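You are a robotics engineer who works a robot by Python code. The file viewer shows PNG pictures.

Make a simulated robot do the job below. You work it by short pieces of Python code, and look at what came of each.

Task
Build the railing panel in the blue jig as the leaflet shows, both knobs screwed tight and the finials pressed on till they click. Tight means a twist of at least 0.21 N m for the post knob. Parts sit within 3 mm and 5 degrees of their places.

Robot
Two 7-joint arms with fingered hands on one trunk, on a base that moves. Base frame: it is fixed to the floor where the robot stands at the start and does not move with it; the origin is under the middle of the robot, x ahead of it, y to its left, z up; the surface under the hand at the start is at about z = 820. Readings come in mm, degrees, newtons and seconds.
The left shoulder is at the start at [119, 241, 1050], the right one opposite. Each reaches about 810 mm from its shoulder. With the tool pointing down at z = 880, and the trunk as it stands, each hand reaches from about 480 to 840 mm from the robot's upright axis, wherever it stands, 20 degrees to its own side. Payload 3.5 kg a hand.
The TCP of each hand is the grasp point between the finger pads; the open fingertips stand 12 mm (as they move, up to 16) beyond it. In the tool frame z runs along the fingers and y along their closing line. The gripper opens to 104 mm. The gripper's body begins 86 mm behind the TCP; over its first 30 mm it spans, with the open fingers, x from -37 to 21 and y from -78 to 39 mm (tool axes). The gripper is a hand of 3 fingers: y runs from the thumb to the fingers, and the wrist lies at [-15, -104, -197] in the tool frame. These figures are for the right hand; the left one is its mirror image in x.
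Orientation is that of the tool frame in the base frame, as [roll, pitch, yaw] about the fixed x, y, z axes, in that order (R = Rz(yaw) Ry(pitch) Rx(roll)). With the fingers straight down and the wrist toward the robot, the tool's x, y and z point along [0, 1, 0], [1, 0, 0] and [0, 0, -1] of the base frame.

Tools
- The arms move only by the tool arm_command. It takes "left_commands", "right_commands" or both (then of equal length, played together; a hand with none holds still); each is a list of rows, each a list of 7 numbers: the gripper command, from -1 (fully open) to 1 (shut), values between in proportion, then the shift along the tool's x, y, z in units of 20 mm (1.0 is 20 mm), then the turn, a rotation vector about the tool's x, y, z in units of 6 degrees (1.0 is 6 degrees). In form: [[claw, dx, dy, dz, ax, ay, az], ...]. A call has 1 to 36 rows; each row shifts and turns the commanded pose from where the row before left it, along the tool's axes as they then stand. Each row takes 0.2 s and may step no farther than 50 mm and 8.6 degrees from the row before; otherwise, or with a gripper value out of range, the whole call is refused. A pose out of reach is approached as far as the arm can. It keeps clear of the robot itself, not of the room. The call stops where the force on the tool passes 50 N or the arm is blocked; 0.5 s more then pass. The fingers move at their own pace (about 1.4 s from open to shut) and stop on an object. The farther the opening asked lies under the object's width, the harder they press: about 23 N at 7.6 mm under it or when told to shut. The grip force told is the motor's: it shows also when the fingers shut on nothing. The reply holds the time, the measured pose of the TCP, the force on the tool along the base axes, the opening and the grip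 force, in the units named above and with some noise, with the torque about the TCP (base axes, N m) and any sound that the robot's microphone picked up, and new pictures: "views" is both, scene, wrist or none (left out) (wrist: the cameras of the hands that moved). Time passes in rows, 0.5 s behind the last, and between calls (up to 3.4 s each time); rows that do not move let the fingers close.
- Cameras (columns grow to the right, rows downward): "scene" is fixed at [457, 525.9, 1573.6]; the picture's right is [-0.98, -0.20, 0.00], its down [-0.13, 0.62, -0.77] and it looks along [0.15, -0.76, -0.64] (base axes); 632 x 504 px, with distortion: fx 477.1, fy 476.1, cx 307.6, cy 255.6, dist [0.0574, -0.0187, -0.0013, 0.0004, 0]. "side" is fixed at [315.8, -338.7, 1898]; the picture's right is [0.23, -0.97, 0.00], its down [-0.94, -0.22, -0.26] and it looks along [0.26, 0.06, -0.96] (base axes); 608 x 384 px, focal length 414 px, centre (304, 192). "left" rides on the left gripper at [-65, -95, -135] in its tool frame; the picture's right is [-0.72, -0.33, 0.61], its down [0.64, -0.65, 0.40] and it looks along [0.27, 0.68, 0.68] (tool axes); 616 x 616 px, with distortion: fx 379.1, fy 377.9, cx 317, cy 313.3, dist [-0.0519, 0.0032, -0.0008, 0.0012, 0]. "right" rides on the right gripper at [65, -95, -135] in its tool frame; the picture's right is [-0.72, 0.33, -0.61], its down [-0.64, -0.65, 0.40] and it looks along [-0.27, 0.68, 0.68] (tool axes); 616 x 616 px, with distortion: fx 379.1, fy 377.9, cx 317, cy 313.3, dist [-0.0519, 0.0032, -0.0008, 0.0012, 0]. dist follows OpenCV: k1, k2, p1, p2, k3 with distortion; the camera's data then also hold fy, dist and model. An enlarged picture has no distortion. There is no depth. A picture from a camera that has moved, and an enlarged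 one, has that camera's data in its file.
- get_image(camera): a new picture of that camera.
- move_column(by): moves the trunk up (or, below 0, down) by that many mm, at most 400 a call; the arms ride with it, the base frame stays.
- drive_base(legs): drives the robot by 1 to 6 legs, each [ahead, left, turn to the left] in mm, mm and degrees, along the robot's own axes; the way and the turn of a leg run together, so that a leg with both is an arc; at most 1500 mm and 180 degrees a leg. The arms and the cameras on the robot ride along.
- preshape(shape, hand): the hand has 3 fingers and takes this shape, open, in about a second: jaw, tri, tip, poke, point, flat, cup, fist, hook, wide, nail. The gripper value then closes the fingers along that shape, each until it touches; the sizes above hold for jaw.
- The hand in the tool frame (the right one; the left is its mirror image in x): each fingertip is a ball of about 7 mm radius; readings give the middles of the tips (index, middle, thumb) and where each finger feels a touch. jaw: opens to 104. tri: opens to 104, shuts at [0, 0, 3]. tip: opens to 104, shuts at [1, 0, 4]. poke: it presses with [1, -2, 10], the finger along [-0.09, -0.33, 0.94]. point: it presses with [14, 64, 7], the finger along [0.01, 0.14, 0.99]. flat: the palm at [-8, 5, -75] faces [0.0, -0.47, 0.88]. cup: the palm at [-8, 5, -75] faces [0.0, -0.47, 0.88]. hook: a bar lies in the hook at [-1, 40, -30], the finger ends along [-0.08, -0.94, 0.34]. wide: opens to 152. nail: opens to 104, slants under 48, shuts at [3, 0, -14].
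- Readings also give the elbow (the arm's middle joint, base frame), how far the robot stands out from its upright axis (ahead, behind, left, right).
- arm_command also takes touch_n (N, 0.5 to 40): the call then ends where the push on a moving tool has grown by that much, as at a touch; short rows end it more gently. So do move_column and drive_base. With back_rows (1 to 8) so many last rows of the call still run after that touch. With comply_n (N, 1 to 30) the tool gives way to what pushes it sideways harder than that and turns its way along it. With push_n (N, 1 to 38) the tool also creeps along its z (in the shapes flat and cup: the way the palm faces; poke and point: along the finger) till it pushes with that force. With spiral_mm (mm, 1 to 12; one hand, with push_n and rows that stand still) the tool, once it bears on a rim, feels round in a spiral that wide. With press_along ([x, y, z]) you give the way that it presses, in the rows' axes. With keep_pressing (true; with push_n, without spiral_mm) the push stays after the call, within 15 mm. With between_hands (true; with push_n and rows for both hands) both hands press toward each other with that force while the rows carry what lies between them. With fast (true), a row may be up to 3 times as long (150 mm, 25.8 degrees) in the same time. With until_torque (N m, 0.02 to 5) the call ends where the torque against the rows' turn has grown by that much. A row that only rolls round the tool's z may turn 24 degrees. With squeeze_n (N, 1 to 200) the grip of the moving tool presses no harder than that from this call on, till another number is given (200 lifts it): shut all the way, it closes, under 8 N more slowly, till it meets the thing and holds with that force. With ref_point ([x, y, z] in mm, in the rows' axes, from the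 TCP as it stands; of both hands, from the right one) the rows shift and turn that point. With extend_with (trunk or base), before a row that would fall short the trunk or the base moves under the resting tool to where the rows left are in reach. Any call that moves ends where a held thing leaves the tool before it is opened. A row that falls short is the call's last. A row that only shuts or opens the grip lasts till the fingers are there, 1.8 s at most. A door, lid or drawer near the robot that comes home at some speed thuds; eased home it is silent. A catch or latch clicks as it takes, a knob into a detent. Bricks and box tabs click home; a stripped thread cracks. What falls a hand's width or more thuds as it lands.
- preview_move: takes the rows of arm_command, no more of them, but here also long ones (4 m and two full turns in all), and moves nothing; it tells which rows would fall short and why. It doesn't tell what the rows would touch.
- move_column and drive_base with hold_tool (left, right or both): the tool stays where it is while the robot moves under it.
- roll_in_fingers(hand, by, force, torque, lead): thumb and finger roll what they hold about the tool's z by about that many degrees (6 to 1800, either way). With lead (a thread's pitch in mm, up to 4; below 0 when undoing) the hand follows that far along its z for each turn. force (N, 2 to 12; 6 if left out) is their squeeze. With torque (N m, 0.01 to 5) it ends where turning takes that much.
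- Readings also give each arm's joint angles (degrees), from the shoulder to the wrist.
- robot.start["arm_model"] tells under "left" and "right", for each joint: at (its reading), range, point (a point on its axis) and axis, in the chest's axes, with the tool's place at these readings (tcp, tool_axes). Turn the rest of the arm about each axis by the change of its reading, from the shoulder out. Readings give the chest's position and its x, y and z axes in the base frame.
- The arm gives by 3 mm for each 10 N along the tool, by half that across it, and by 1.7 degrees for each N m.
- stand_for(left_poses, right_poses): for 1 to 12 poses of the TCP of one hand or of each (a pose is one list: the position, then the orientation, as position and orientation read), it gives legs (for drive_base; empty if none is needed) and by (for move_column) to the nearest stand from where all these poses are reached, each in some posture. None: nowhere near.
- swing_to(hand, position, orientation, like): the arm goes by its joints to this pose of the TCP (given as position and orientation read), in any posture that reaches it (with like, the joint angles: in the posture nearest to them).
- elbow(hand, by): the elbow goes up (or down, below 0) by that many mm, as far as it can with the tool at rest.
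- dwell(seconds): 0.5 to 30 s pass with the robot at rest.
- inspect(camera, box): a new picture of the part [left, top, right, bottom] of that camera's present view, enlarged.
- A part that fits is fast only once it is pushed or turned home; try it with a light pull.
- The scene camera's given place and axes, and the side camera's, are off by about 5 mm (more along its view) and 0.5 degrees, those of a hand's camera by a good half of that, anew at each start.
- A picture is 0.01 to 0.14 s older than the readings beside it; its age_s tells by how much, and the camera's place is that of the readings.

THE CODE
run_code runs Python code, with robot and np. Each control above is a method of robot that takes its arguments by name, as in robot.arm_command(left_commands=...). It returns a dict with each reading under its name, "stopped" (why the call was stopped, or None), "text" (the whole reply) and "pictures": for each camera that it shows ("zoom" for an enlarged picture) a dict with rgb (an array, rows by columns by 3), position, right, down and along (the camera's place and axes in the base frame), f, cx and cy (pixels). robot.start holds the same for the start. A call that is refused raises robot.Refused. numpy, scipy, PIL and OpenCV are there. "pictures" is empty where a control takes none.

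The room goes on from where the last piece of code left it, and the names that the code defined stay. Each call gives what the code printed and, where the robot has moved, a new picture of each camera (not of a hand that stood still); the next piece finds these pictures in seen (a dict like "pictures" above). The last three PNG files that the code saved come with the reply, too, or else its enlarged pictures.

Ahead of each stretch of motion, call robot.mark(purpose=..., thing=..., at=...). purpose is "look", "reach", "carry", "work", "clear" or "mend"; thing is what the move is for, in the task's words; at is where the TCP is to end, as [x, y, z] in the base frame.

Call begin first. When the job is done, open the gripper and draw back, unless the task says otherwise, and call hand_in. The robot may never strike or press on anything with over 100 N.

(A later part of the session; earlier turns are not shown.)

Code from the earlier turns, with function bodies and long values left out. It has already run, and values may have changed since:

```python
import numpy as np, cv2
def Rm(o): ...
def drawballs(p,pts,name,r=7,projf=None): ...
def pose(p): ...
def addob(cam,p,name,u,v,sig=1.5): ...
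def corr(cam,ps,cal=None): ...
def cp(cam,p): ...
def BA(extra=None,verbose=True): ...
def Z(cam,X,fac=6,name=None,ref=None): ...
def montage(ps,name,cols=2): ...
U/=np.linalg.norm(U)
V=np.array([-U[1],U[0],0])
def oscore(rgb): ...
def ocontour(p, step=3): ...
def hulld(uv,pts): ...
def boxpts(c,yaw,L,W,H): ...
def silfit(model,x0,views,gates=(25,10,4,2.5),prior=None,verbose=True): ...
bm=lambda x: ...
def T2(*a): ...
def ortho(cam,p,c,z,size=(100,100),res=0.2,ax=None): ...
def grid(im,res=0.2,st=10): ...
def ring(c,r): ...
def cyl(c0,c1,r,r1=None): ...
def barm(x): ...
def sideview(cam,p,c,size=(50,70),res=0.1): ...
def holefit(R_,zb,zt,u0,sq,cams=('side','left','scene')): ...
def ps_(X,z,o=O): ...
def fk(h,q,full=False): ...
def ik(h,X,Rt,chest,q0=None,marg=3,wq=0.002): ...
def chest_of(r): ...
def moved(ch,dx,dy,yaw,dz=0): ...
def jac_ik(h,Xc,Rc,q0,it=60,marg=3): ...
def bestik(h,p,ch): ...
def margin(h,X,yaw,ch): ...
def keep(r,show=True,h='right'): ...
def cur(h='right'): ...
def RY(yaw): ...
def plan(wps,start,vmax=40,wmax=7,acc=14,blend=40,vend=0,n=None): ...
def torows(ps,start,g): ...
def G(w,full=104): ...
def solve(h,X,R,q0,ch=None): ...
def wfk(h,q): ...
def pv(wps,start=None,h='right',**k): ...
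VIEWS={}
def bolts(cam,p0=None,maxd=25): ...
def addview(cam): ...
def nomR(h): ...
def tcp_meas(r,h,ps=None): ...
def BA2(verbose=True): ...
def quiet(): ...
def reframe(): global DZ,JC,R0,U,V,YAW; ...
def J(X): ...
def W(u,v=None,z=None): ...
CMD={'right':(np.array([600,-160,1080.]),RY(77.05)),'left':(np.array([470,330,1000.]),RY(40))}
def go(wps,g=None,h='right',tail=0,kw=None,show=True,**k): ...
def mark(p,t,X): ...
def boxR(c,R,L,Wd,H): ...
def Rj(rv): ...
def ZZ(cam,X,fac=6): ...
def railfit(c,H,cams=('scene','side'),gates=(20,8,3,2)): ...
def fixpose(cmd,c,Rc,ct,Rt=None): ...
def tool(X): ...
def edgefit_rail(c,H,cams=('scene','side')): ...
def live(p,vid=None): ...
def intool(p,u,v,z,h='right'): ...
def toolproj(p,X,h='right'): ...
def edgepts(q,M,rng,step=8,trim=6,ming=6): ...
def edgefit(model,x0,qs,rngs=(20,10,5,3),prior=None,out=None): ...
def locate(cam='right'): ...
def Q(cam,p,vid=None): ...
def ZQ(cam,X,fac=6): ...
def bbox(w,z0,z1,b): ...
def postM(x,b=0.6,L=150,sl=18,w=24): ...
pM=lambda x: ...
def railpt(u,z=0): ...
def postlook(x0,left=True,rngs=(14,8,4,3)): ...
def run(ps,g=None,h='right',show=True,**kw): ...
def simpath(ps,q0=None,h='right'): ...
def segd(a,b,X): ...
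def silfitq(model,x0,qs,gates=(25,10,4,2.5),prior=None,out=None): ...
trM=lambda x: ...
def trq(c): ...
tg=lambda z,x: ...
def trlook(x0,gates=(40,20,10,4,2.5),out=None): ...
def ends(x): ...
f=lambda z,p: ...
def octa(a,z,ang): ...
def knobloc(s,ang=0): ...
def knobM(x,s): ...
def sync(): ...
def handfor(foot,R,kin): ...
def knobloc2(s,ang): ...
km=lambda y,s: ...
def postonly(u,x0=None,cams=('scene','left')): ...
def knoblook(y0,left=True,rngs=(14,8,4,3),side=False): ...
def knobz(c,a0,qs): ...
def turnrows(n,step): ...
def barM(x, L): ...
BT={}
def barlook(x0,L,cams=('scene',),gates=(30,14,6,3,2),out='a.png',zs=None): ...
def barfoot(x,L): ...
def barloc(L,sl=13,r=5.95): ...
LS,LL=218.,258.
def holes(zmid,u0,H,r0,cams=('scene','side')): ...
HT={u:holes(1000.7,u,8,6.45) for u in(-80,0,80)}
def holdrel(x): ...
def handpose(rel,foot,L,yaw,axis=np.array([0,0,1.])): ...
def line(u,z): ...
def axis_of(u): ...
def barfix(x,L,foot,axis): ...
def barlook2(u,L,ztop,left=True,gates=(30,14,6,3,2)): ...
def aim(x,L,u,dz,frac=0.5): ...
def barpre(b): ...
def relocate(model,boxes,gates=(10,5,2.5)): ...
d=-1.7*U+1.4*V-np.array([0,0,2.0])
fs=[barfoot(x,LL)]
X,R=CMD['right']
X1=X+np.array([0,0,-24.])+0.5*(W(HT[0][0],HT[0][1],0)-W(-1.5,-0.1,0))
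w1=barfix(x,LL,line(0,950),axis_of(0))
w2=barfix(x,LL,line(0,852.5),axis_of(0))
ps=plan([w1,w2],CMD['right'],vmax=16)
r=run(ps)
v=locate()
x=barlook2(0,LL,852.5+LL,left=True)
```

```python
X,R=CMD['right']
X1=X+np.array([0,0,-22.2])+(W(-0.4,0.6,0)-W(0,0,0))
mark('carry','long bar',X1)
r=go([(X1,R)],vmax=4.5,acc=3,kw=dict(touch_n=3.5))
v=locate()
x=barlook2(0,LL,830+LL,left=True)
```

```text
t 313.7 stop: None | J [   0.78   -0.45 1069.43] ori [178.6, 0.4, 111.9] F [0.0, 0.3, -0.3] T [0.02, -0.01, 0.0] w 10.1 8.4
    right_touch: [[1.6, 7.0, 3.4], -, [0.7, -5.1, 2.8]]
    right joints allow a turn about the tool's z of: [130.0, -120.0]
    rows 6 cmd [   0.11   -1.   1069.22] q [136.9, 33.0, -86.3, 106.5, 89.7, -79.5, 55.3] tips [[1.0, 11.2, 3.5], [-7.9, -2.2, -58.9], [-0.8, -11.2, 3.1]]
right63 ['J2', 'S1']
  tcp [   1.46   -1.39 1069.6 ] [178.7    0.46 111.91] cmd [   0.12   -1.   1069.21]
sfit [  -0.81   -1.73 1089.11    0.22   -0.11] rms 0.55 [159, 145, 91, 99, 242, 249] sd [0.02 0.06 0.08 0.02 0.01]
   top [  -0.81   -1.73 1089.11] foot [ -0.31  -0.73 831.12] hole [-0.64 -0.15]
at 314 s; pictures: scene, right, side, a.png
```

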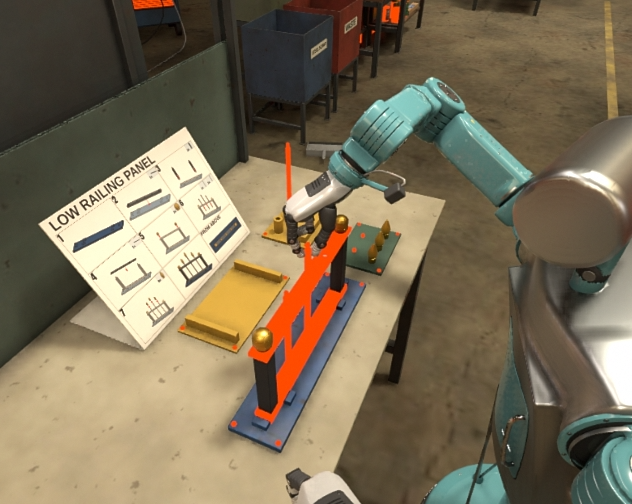

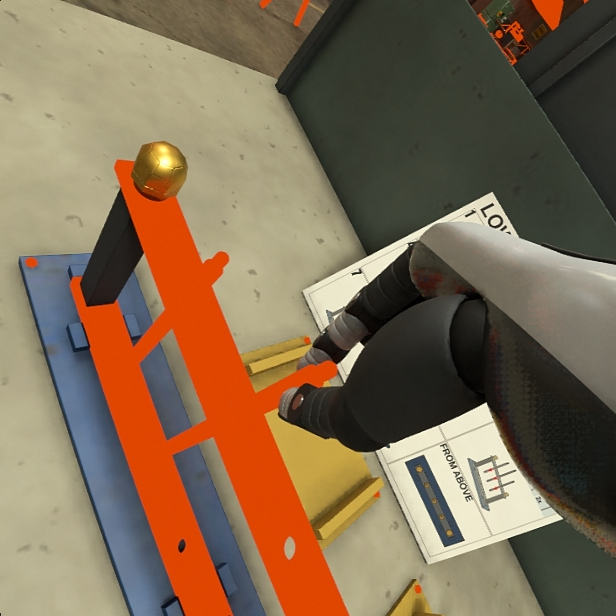

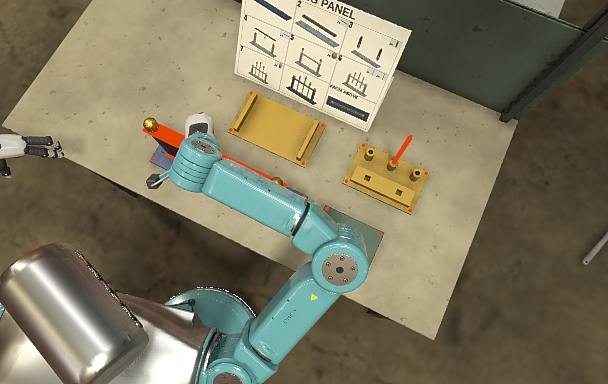

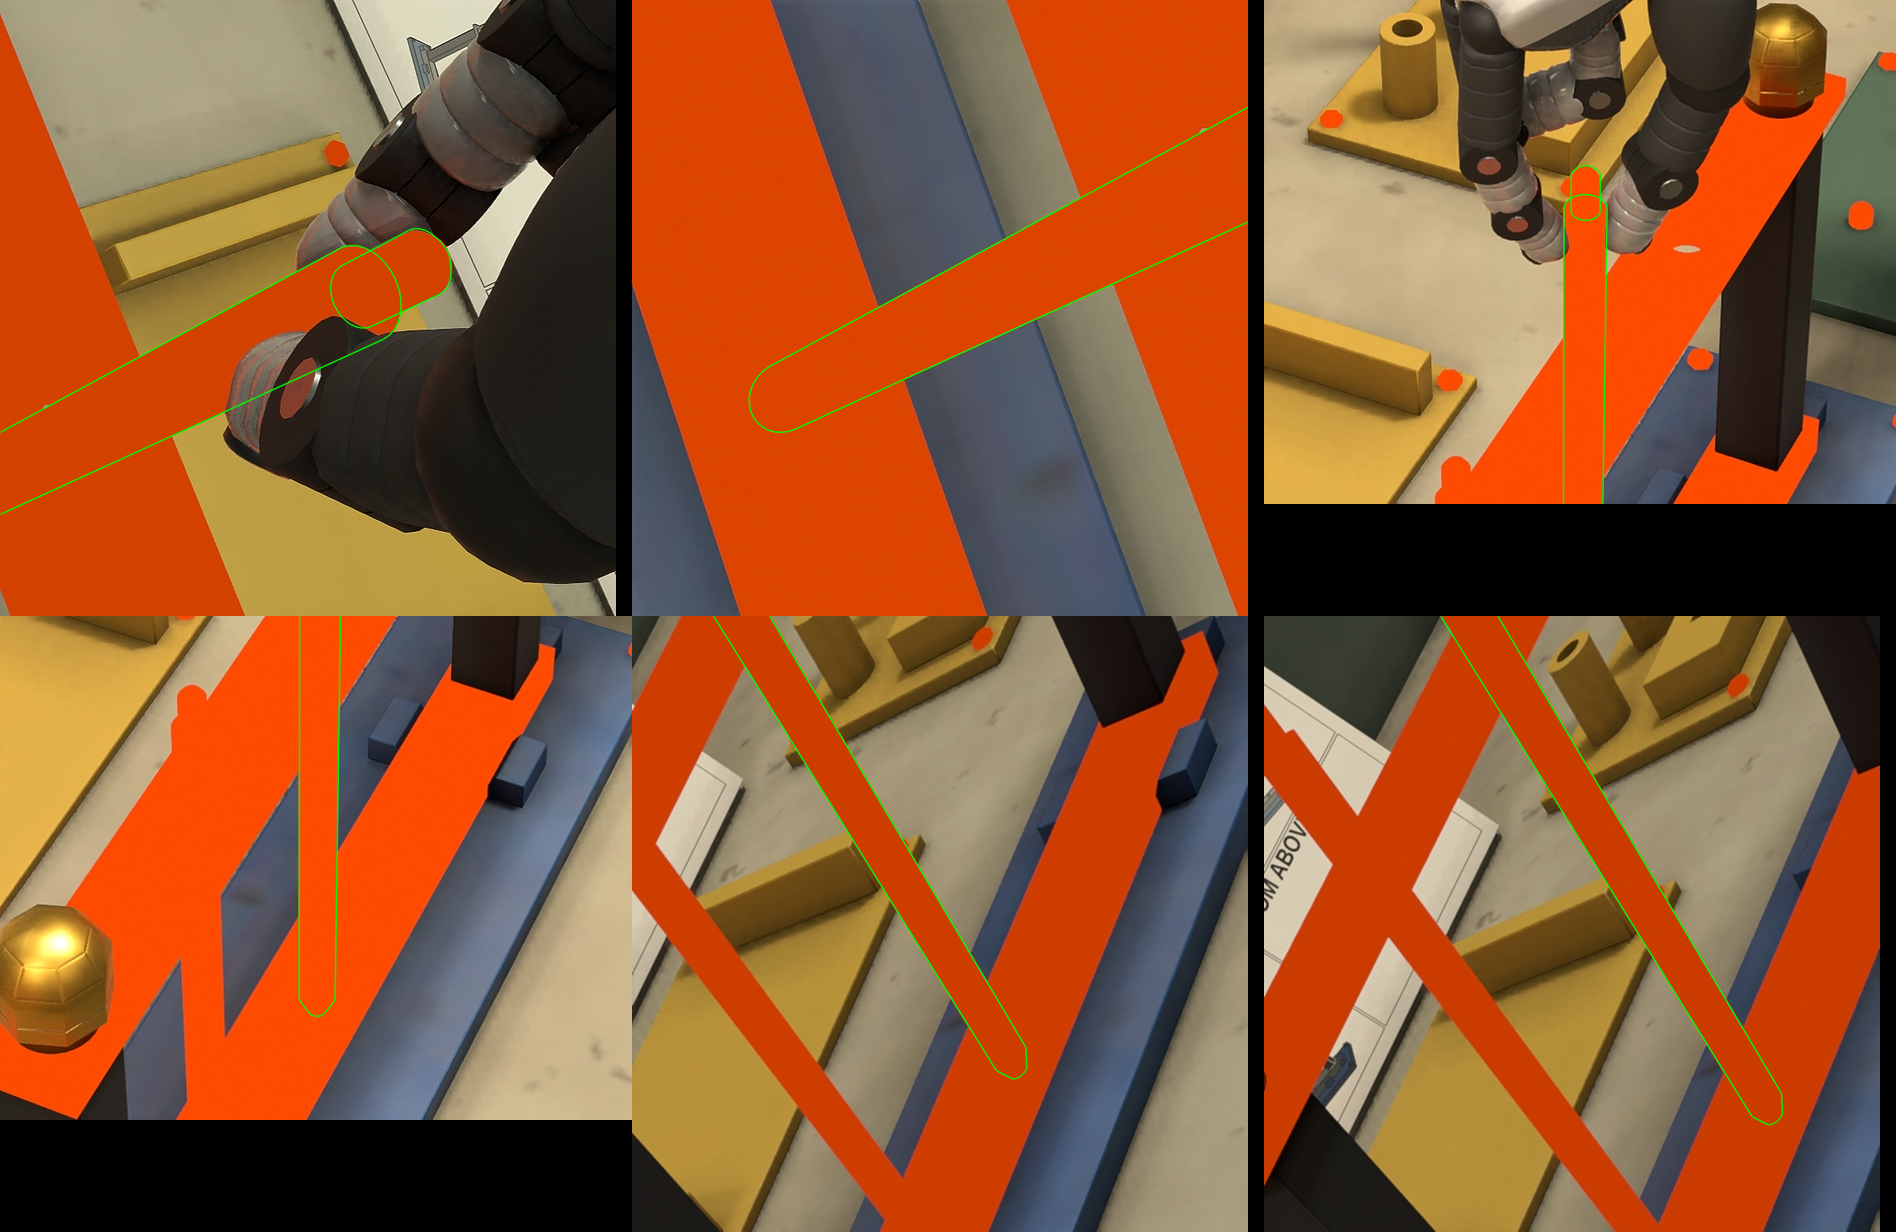

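```python
sync()
X,R=CMD['right']
b=np.array(BT['b2'][:3]); Rb=RY(77)
Tb=W(b[0],b[1],1027)-Rb@np.array([0.8,-1,0])
wps=[(X+[0,0,62],R),(Tb+[0,0,95],Rb),(Tb+[0,0,30],Rb)]
ps=plan(wps,CMD['right'],vmax=40,blend=[25,45])
for p in ps: print(J(p[0]))
print(robot.preview_move(right_commands=torows(ps,CMD['right'],G(34)))['text'].split('\n')[0])
```

```text
[   1.46   -1.39 1077.03]
[   1.46   -1.39 1097.34]
[   9.37    3.29 1127.5 ]
[  41.87   22.53 1130.58]
[  74.91   42.09 1129.74]
[ 107.95   61.65 1128.91]
[ 140.99   81.22 1128.07]
[ 174.03  100.78 1127.23]
[ 207.07  120.34 1126.4 ]
[ 240.11  139.9  1125.56]
[ 273.15  159.46 1124.72]
[ 306.19  179.02 1123.89]
[ 339.24  198.58 1123.05]
[ 370.87  217.3  1114.24]
[ 380.74  223.15 1084.74]
[ 380.74  223.15 1064.43]
[ 380.74  223.15 1057.  ]
every row is in reach
at 314 s; pictures: scene, side
```

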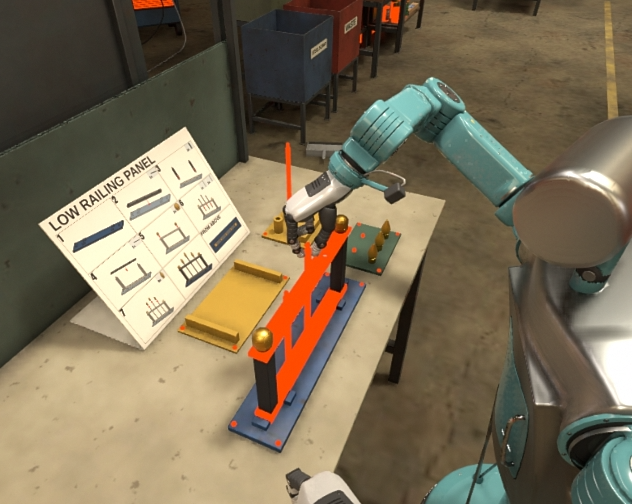

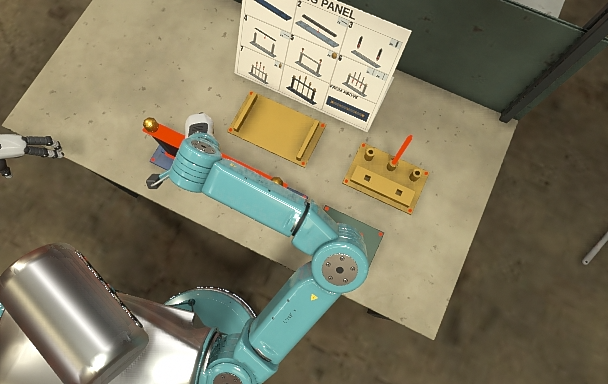

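```python
mark('clear','long bar',X+[0,0,62])
r=run([CMD['right']],g=G(34),show=False)
print(r['right_width'])
wps=[(X+[0,0,62],R),(Tb+[0,0,95],Rb),(Tb+[0,0,14],Rb)]
ps=plan(wps,CMD['right'],vmax=40,blend=[25,45],acc=11)
mark('reach','short bar',Tb+[0,0,14])
r=run(ps,g=G(34))
xb=barpre(BT['b2']); print(xb)
v=[v for v in VIEWS if v.startswith('right')][-1]; Xt,Rt=VIEWS[v]['tcp']; print('bar in tool',Rt.T@(W(xb[:3])-Xt))
```

```text
35.4
t 319.2 stop: None | J [ 379.68  222.9  1039.73] ori [179.9, -0.1, 77.0] F [1.1, -0.3, -0.2] T [-0.01, -0.01, 0.03] w 35.5 0.0
    right joints allow a turn about the tool's z of: [80.0, -40.0]
    rows 18 cmd [ 380.74  223.15 1041.  ] q [128.8, 55.9, -90.7, 60.5, 81.4, -76.8, 17.1] tips [[0.4, 24.3, 3.9], [-8.3, -3.2, -47.3], [0.6, -24.8, 3.0]]
right64 ['S1']
  tcp [ 380.83  222.51 1039.43] [179.9   -0.05  77.  ] cmd [ 380.74  223.17 1041.  ]
sfit [ 380.36  222.36 1043.94   -0.25    0.18] rms 0.4 [194, 259, 240] sd [0.07 0.1  0.13 0.08 0.05]
[ 380.36  222.36 1043.94   -0.25    0.18]
bar in tool [ 0.48 -0.15 -4.51]
at 319 s; pictures: scene, right, side, a.png
```

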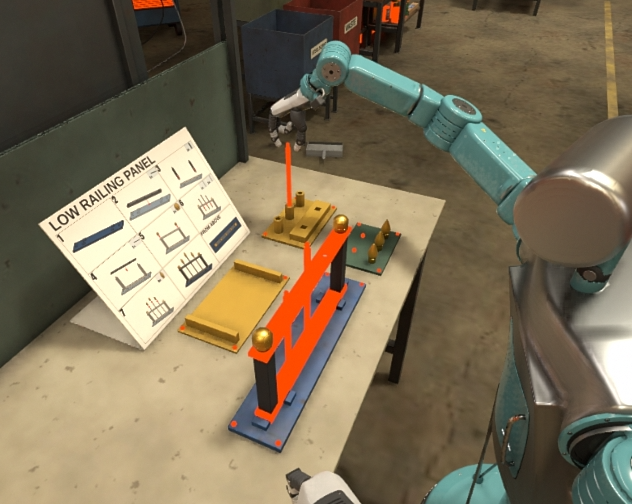

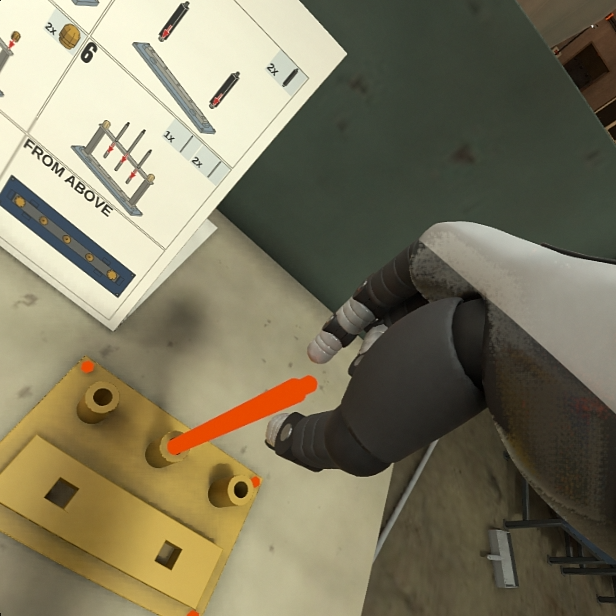

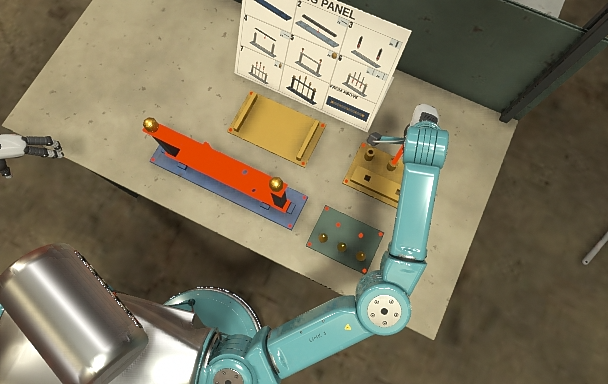

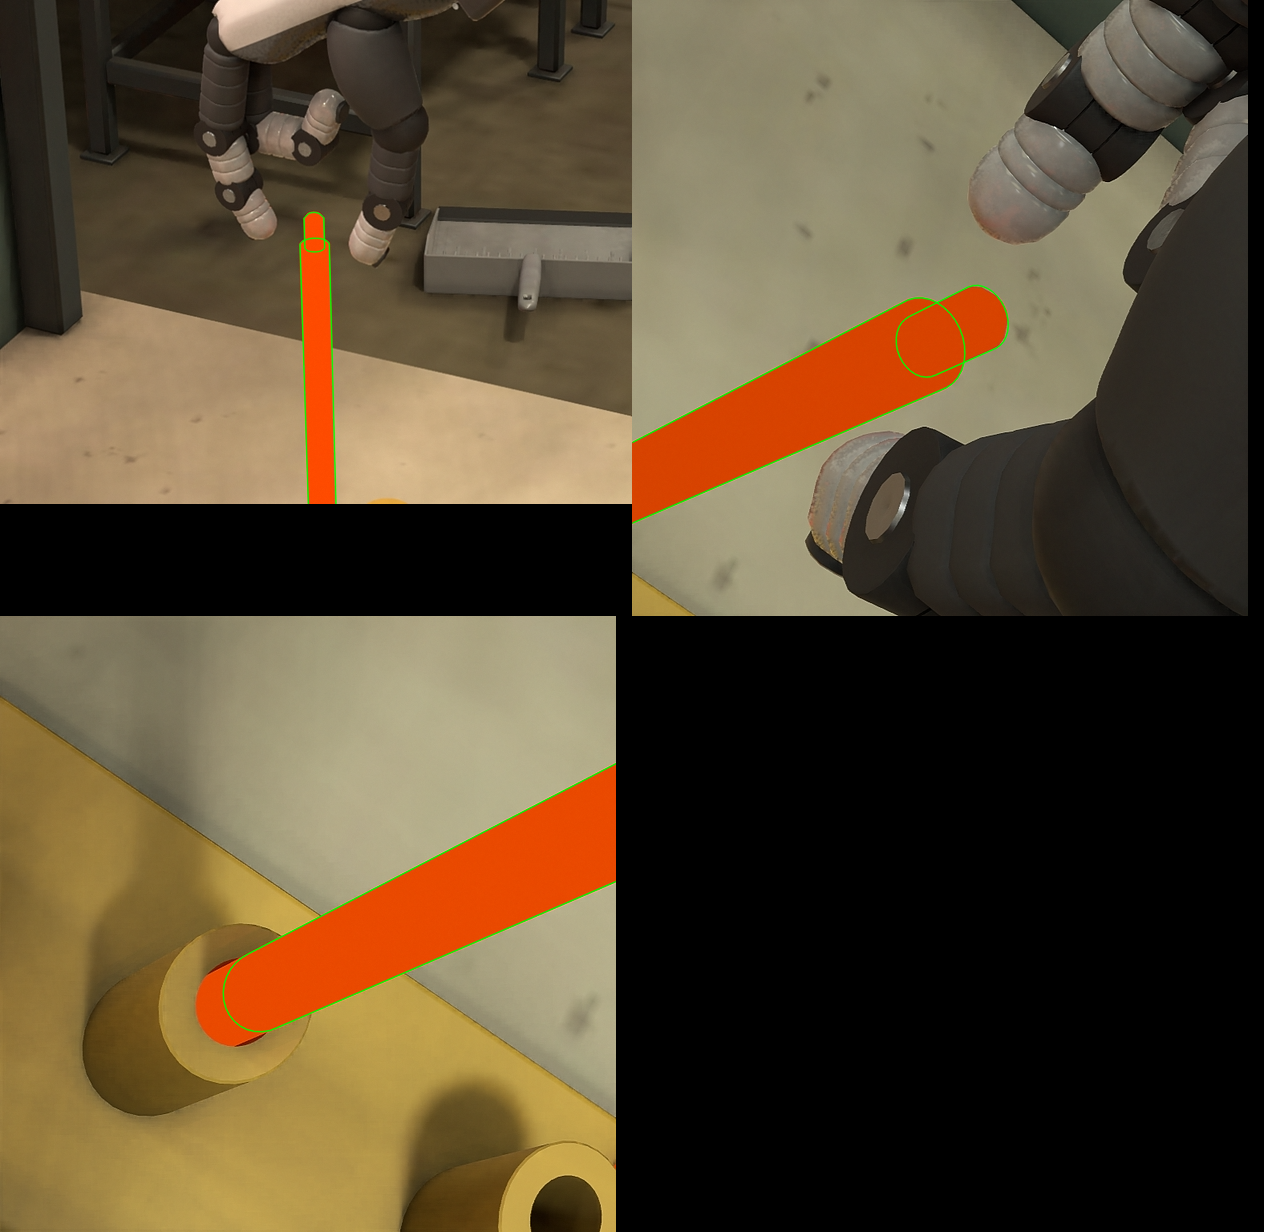

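```python
sync()
X,R=CMD['right']
Tb=W(xb[0],xb[1],xb[2]-17.5)-Rb@np.array([0.8,-0.6,0])
mark('reach','short bar',Tb)
ps=plan([(Tb,Rb)],CMD['right'],vmax=8,acc=6)
r=run(ps+[ps[-1]],g=[G(34)]*len(ps)+[1.0],squeeze_n=8)
v=locate(); Xt,Rt=VIEWS[v]['tcp']
xb2=barpre(list(xb)); print('bar in tool',Rt.T@(W(xb2[:3])-Xt))
```

```text
t 322.2 stop: None | J [ 379.61  222.81 1026.83] ori [179.9, -0.1, 77.0] F [0.1, -0.5, 0.0] T [0.02, -0.04, -0.02] w 8.7 8.0
    right_touch: [[0.8, 4.8, 3.6], -, [1.1, -7.1, 2.7]]
    right joints allow a turn about the tool's z of: [80.0, -40.0]
    rows 4 cmd [ 381.16  222.96 1026.44] q [127.3, 57.1, -90.7, 62.4, 81.0, -75.5, 18.1] tips [[0.9, 10.4, 3.6], [-8.8, -3.0, -53.3], [0.0, -11.6, 3.0]]
right65 ['S1']
  tcp [ 380.63  222.59 1026.28] [179.91  -0.09  77.06] cmd [ 381.15  222.96 1026.44]
right66 ['S1']
  tcp [ 380.64  222.6  1026.28] [179.91  -0.09  77.06] cmd [ 381.15  222.96 1026.44]
sfit [ 380.54  223.13 1044.14   -0.51    0.24] rms 0.39 [183, 251, 216] sd [0.07 0.1  0.11 0.08 0.05]
bar in tool [  0.12   0.56 -17.86]
at 322 s; pictures: scene, right, side, a.png
```

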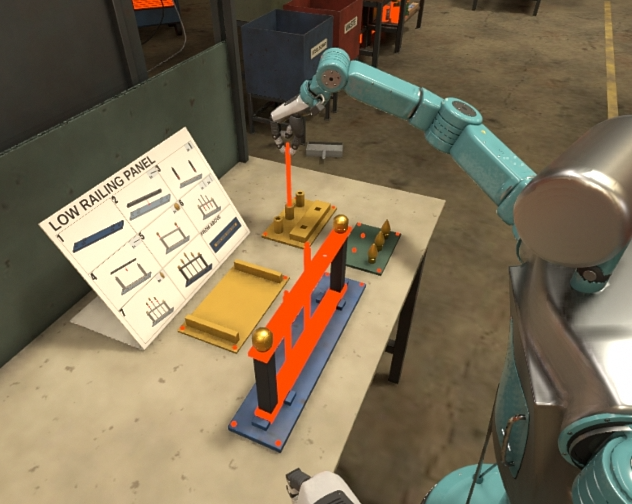

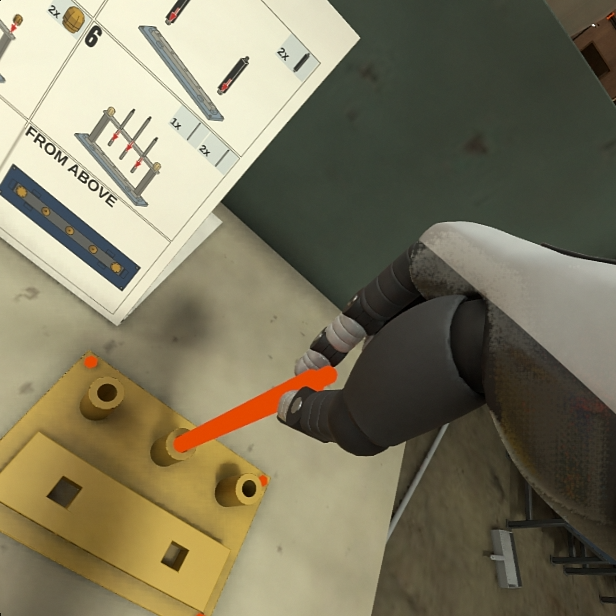

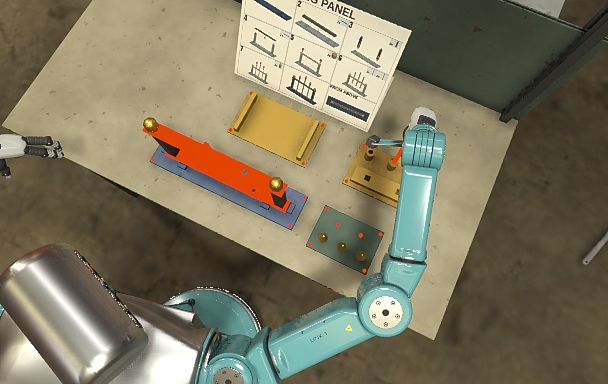

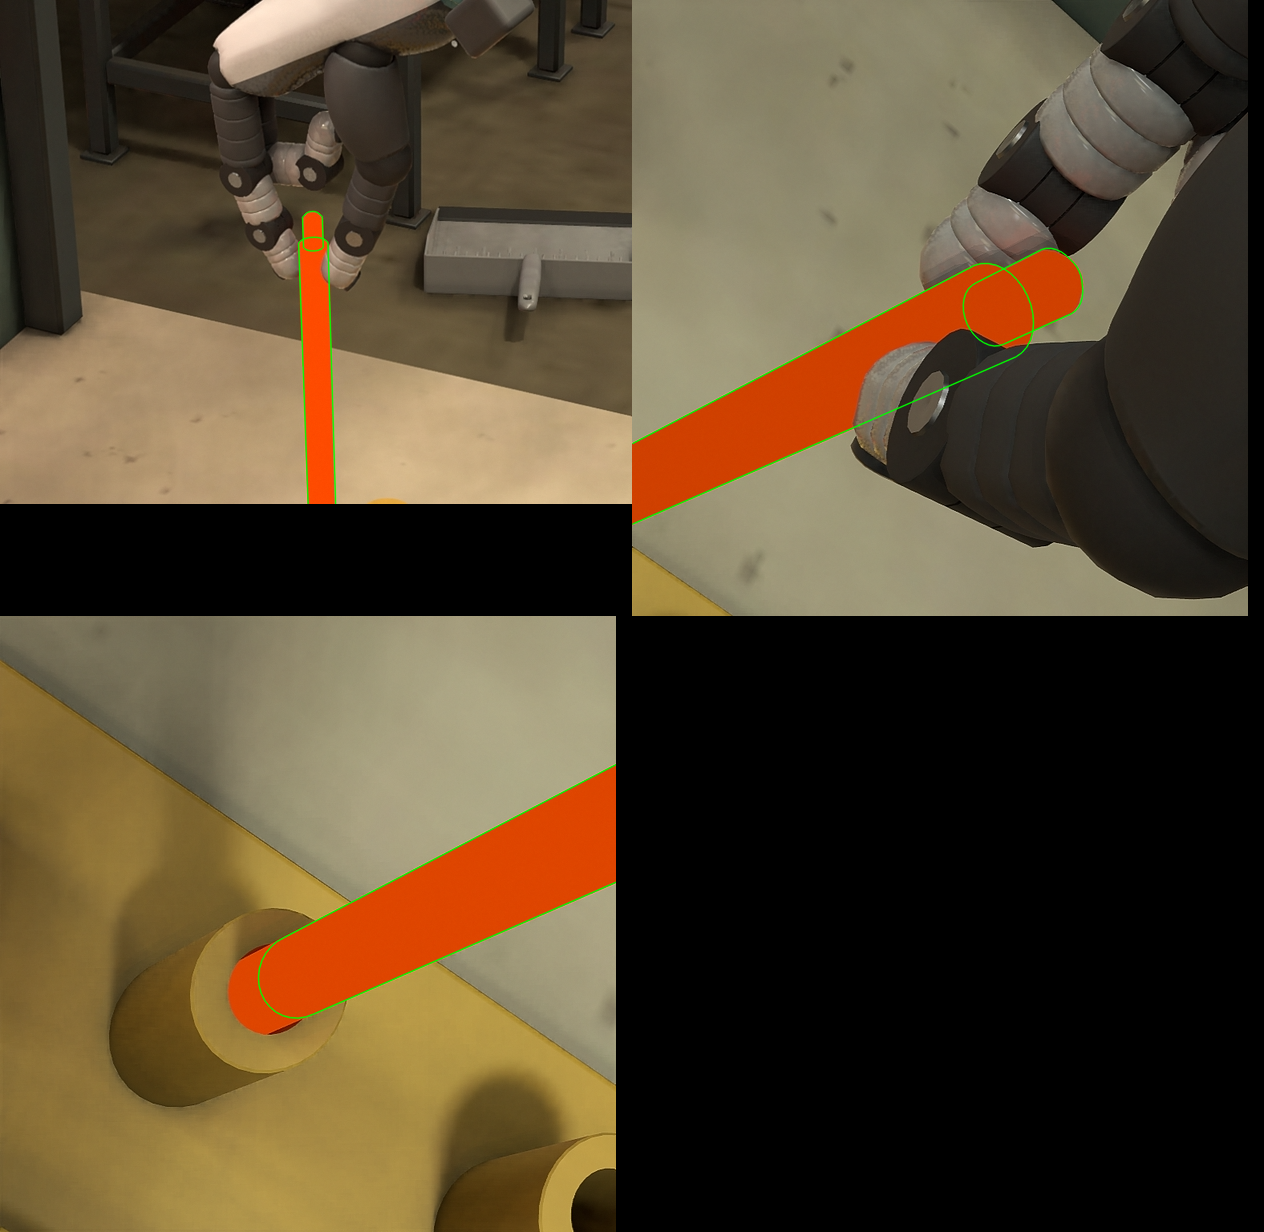

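```python
sync()
X,R=CMD['right']
rel=(np.array([-0.3,0.5,-17.9]),np.array([0,0,-1.]))
rel=holdrel([xb2[0],xb2[1],xb2[2],0,0]); print(rel)
w0=(X+[0,0,66],R)
w1=handpose(rel,[112,72,1030],LS,106); w2=handpose(rel,[HT[80][0],HT[80][1],1030],LS,112); w3=handpose(rel,[HT[80][0],HT[80][1],1011],LS,112)
ps0=plan([w0],CMD['right'],vmax=14,acc=6,vend=14)
ps=ps0+plan([(X+[0,0,100],R),w1,w2,w3],w0,vmax=30,blend=[30,40,16],acc=7)
ps=plan([(X+[0,0,88],R),w1,w2,w3],CMD['right'],vmax=28,blend=[28,40,14],acc=5)
for p in ps: print(J(p[0]+p[1]@(rel[0]-rel[1]*LS)))
print(robot.preview_move(right_commands=torows(ps,CMD['right'],1))['text'].split('\n')[0])
```

```text
(array([  0.13,   0.55, -17.86]), array([ 0.,  0., -1.]))
[380.54 223.13 829.46]
[380.54 223.13 837.36]
[380.54 223.13 849.94]
[380.54 223.13 867.17]
[380.48 223.09 889.05]
[372.48 218.59 912.97]
[352.32 207.25 926.31]
[330.29 194.85 935.82]
[308.25 182.46 945.33]
[286.21 170.06 954.83]
[264.18 157.66 964.34]
[242.14 145.26 973.85]
[220.11 132.86 983.36]
[198.07 120.45 992.86]
[ 176.04  108.05 1002.37]
[ 154.     95.65 1011.88]
[ 132.33   82.36 1020.94]
[ 113.32   64.34 1027.21]
[  98.93   42.73 1029.85]
[  89.66   22.9  1030.  ]
[  82.53    7.23 1029.64]
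[  78.81   -0.96 1022.22]
[  78.75   -1.08 1014.32]
[  78.75   -1.08 1011.  ]
every row is in reach
at 322 s; pictures: scene, side
```

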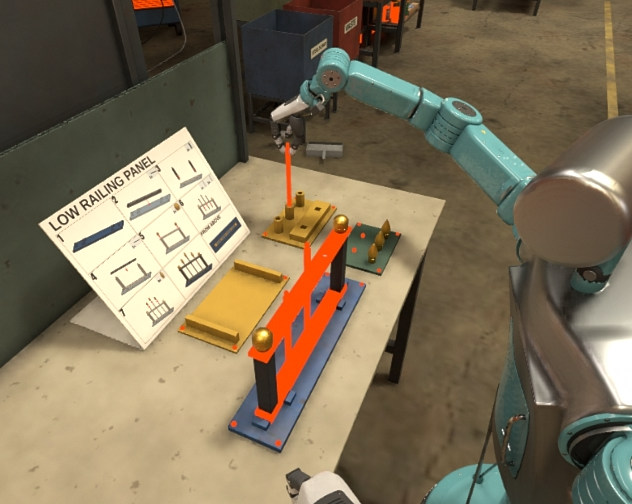

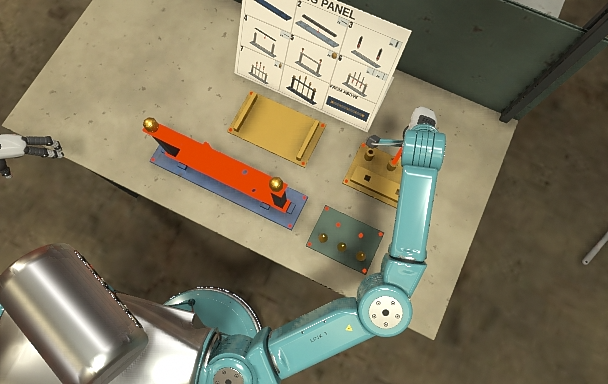

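```python
mark('carry','short bar',w3[0])
r=run(ps)
v=locate()
x=barlook([HT[80][0],HT[80][1],1011+LS,0,0],LS)
```

```text
t 327.5 stop: None | J [  77.45    0.81 1211.73] ori [179.8, -0.5, 111.8] F [0.4, 0.0, -2.0] T [0.0, 0.03, -0.01] w 8.6 7.8
    right_touch: [[0.1, 5.3, 3.9], -, [0.4, -7.4, 3.1]]
    right joints allow a turn about the tool's z of: [80.0, -80.0]
    rows 24 cmd [  79.13   -1.45 1211.14] q [149.1, 34.9, -79.4, 84.7, 103.8, -95.3, 35.2] tips [[0.9, 10.4, 3.6], [-9.0, -2.9, -57.4], [0.0, -11.6, 3.0]]
right67 ['J2', 'J4', 'R2', 'R4', 'S1', 'S2']
  tcp [  79.14   -0.04 1211.23] [179.92  -0.34 111.85] cmd [  79.13   -1.43 1211.13]
sfit [  78.96    0.71 1229.16   -2.02   -0.  ] rms 0.4 [251, 206, 219, 162] sd [0.01 0.03 0.06 0.02 0.01]
   top [  78.96    0.71 1229.16] foot [  78.97   -6.96 1011.29]
at 328 s; pictures: scene, right, side, a.png
```

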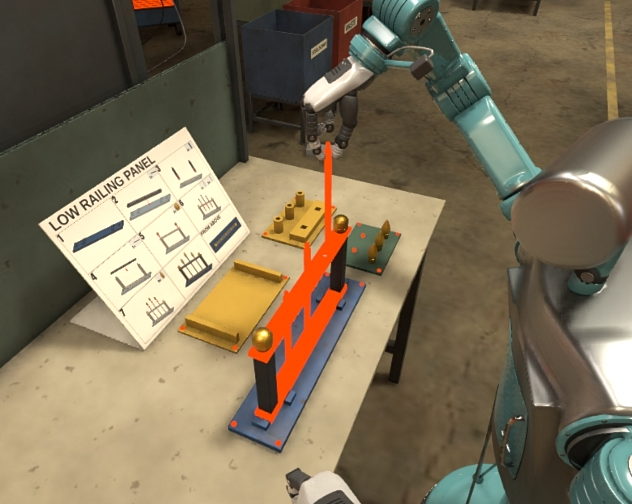

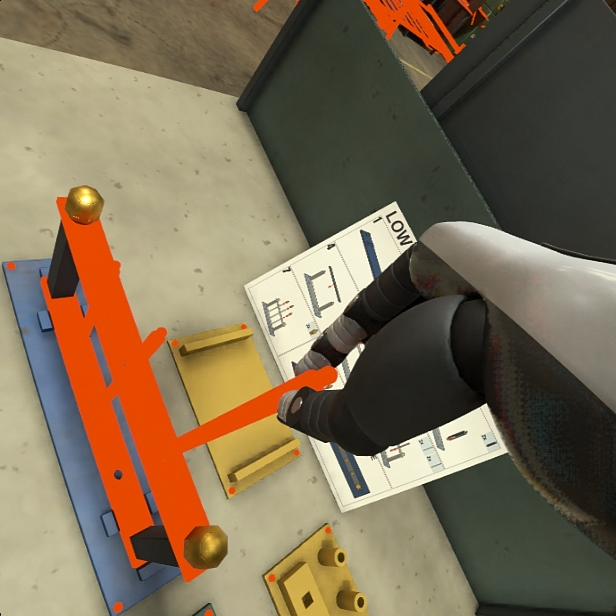

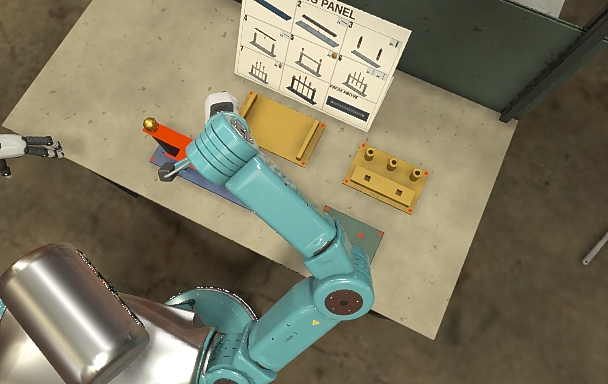

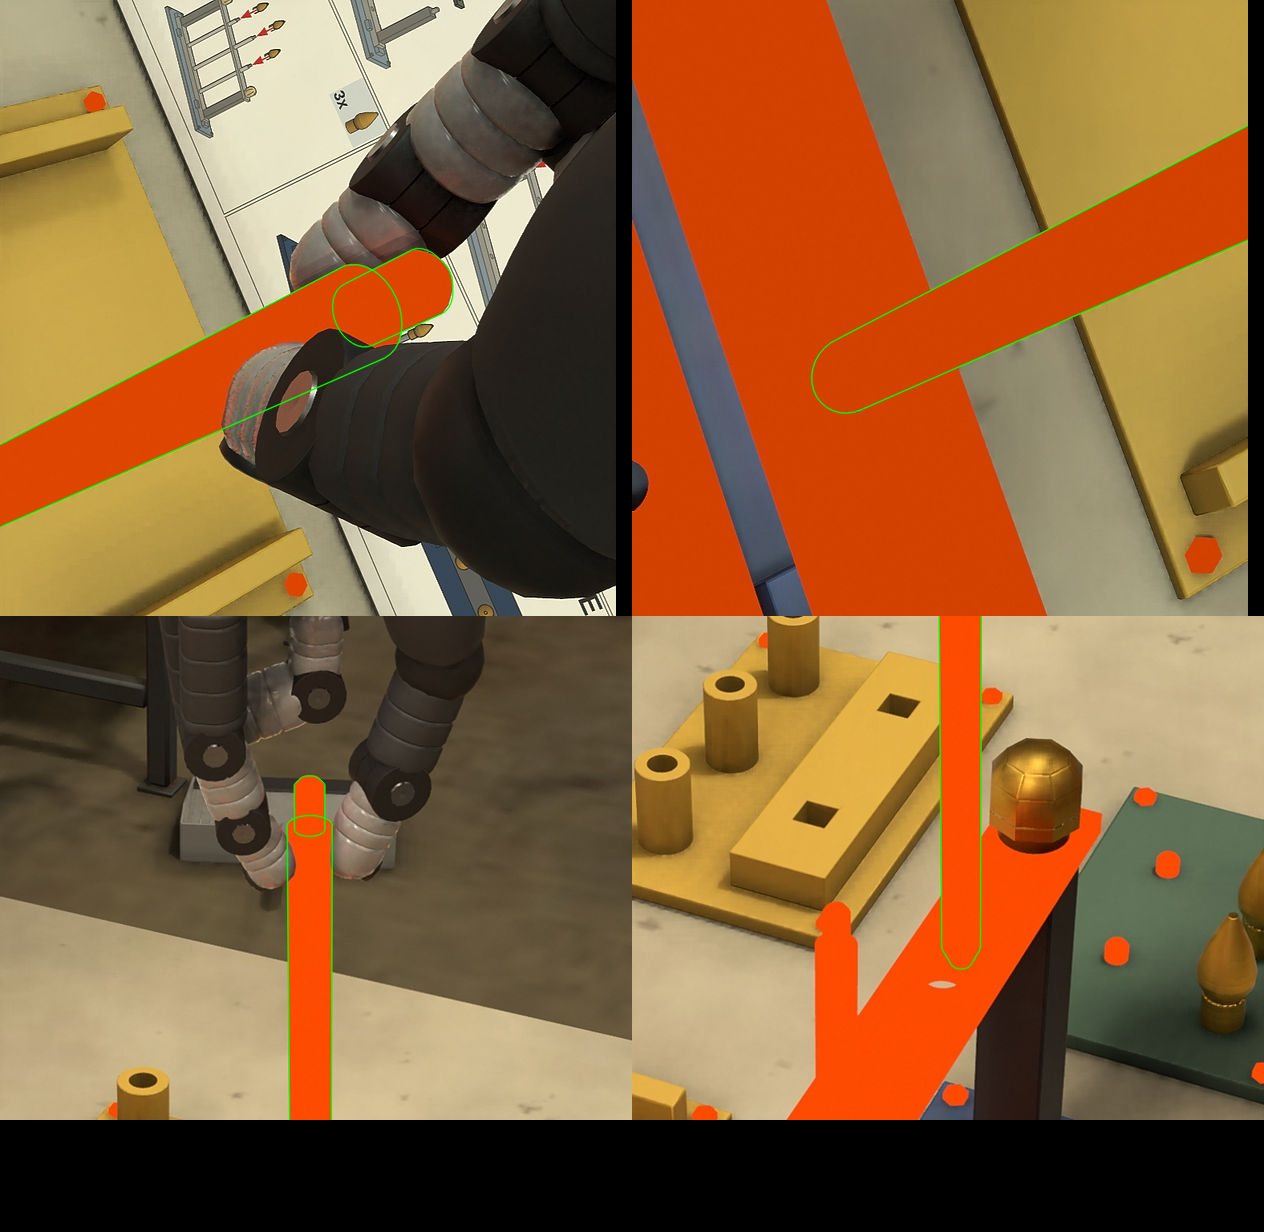

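```python
for i in range(3):
    x=barlook(list(x),LS,gates=(8,4,2))
v=locate()
```

```text
sfit [  78.96    0.72 1229.13   -2.03   -0.01] rms 0.4 [250, 204, 218, 164] sd [0.01 0.03 0.06 0.02 0.01]
   top [  78.96    0.72 1229.13] foot [  78.98   -7.01 1011.27]
sfit [  78.96    0.72 1229.14   -2.03   -0.01] rms 0.39 [252, 203, 218, 162] sd [0.01 0.03 0.06 0.02 0.01]
   top [  78.96    0.72 1229.14] foot [  78.98   -7.01 1011.27]
sfit [  78.96    0.72 1229.13   -2.03   -0.01] rms 0.39 [253, 203, 219, 164] sd [0.01 0.03 0.05 0.02 0.01]
   top [  78.96    0.72 1229.13] foot [  78.98   -7.01 1011.27]
right68 ['J2', 'J4', 'R2', 'R4', 'S1', 'S2']
  tcp [  79.14   -0.04 1211.23] [179.92  -0.34 111.85] cmd [  79.14   -1.42 1211.11]
at 328 s; pictures: a.png
```

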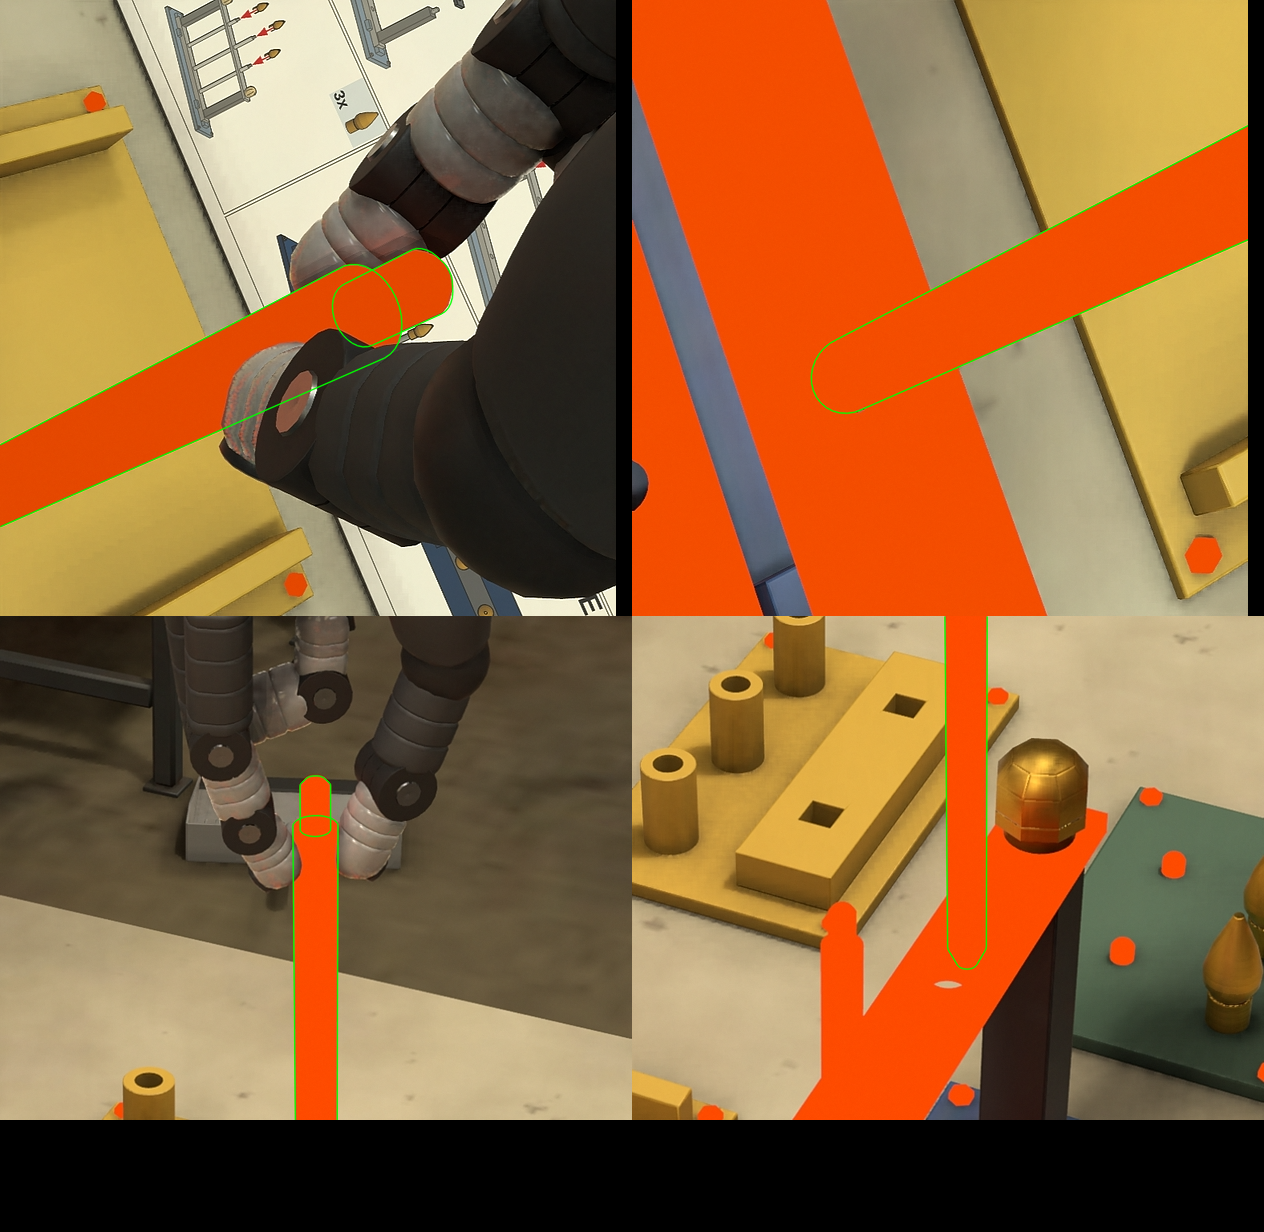

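```python
sync()
w=barfix(x,LS,[HT[80][0],HT[80][1],1008.5],axis_of(80))
print(J(w[0]))
mark('carry','short bar',w[0])
r=go([w],vmax=3,wmax=0.6,acc=2,n=4)
v=locate()
x=barlook([HT[80][0],HT[80][1],1008.5+LS,0,0],LS)
```

```text
[  78.12   -2.12 1208.58]
t 328.6 stop: None | J [  76.67   -2.01 1207.9 ] ori [178.1, 1.3, 111.6] F [0.1, -0.1, -2.2] T [-0.01, 0.01, 0.0] w 8.6 7.6
    right_touch: [[0.6, 5.6, 4.1], -, [1.5, -7.6, 3.1]]
    right joints allow a turn about the tool's z of: [90.0, -90.0]
    rows 4 cmd [  78.12   -2.12 1208.58] q [149.4, 35.8, -79.4, 87.9, 102.2, -94.2, 36.4] tips [[0.9, 10.4, 3.6], [-9.0, -2.9, -57.4], [0.0, -11.6, 3.0]]
right69 ['R2', 'R4', 'S1', 'S2']
  tcp [  78.51   -1.97 1208.36] [178.13   1.3  111.76] cmd [  78.12   -2.12 1208.58]
sfit [  78.18   -1.38 1225.93   -0.19   -0.39] rms 0.41 [253, 221, 206, 171] sd [0.01 0.04 0.07 0.02 0.01]
   top [  78.18   -1.38 1225.93] foot [  79.67   -2.09 1007.93]
at 329 s; pictures: scene, side, a.png
```

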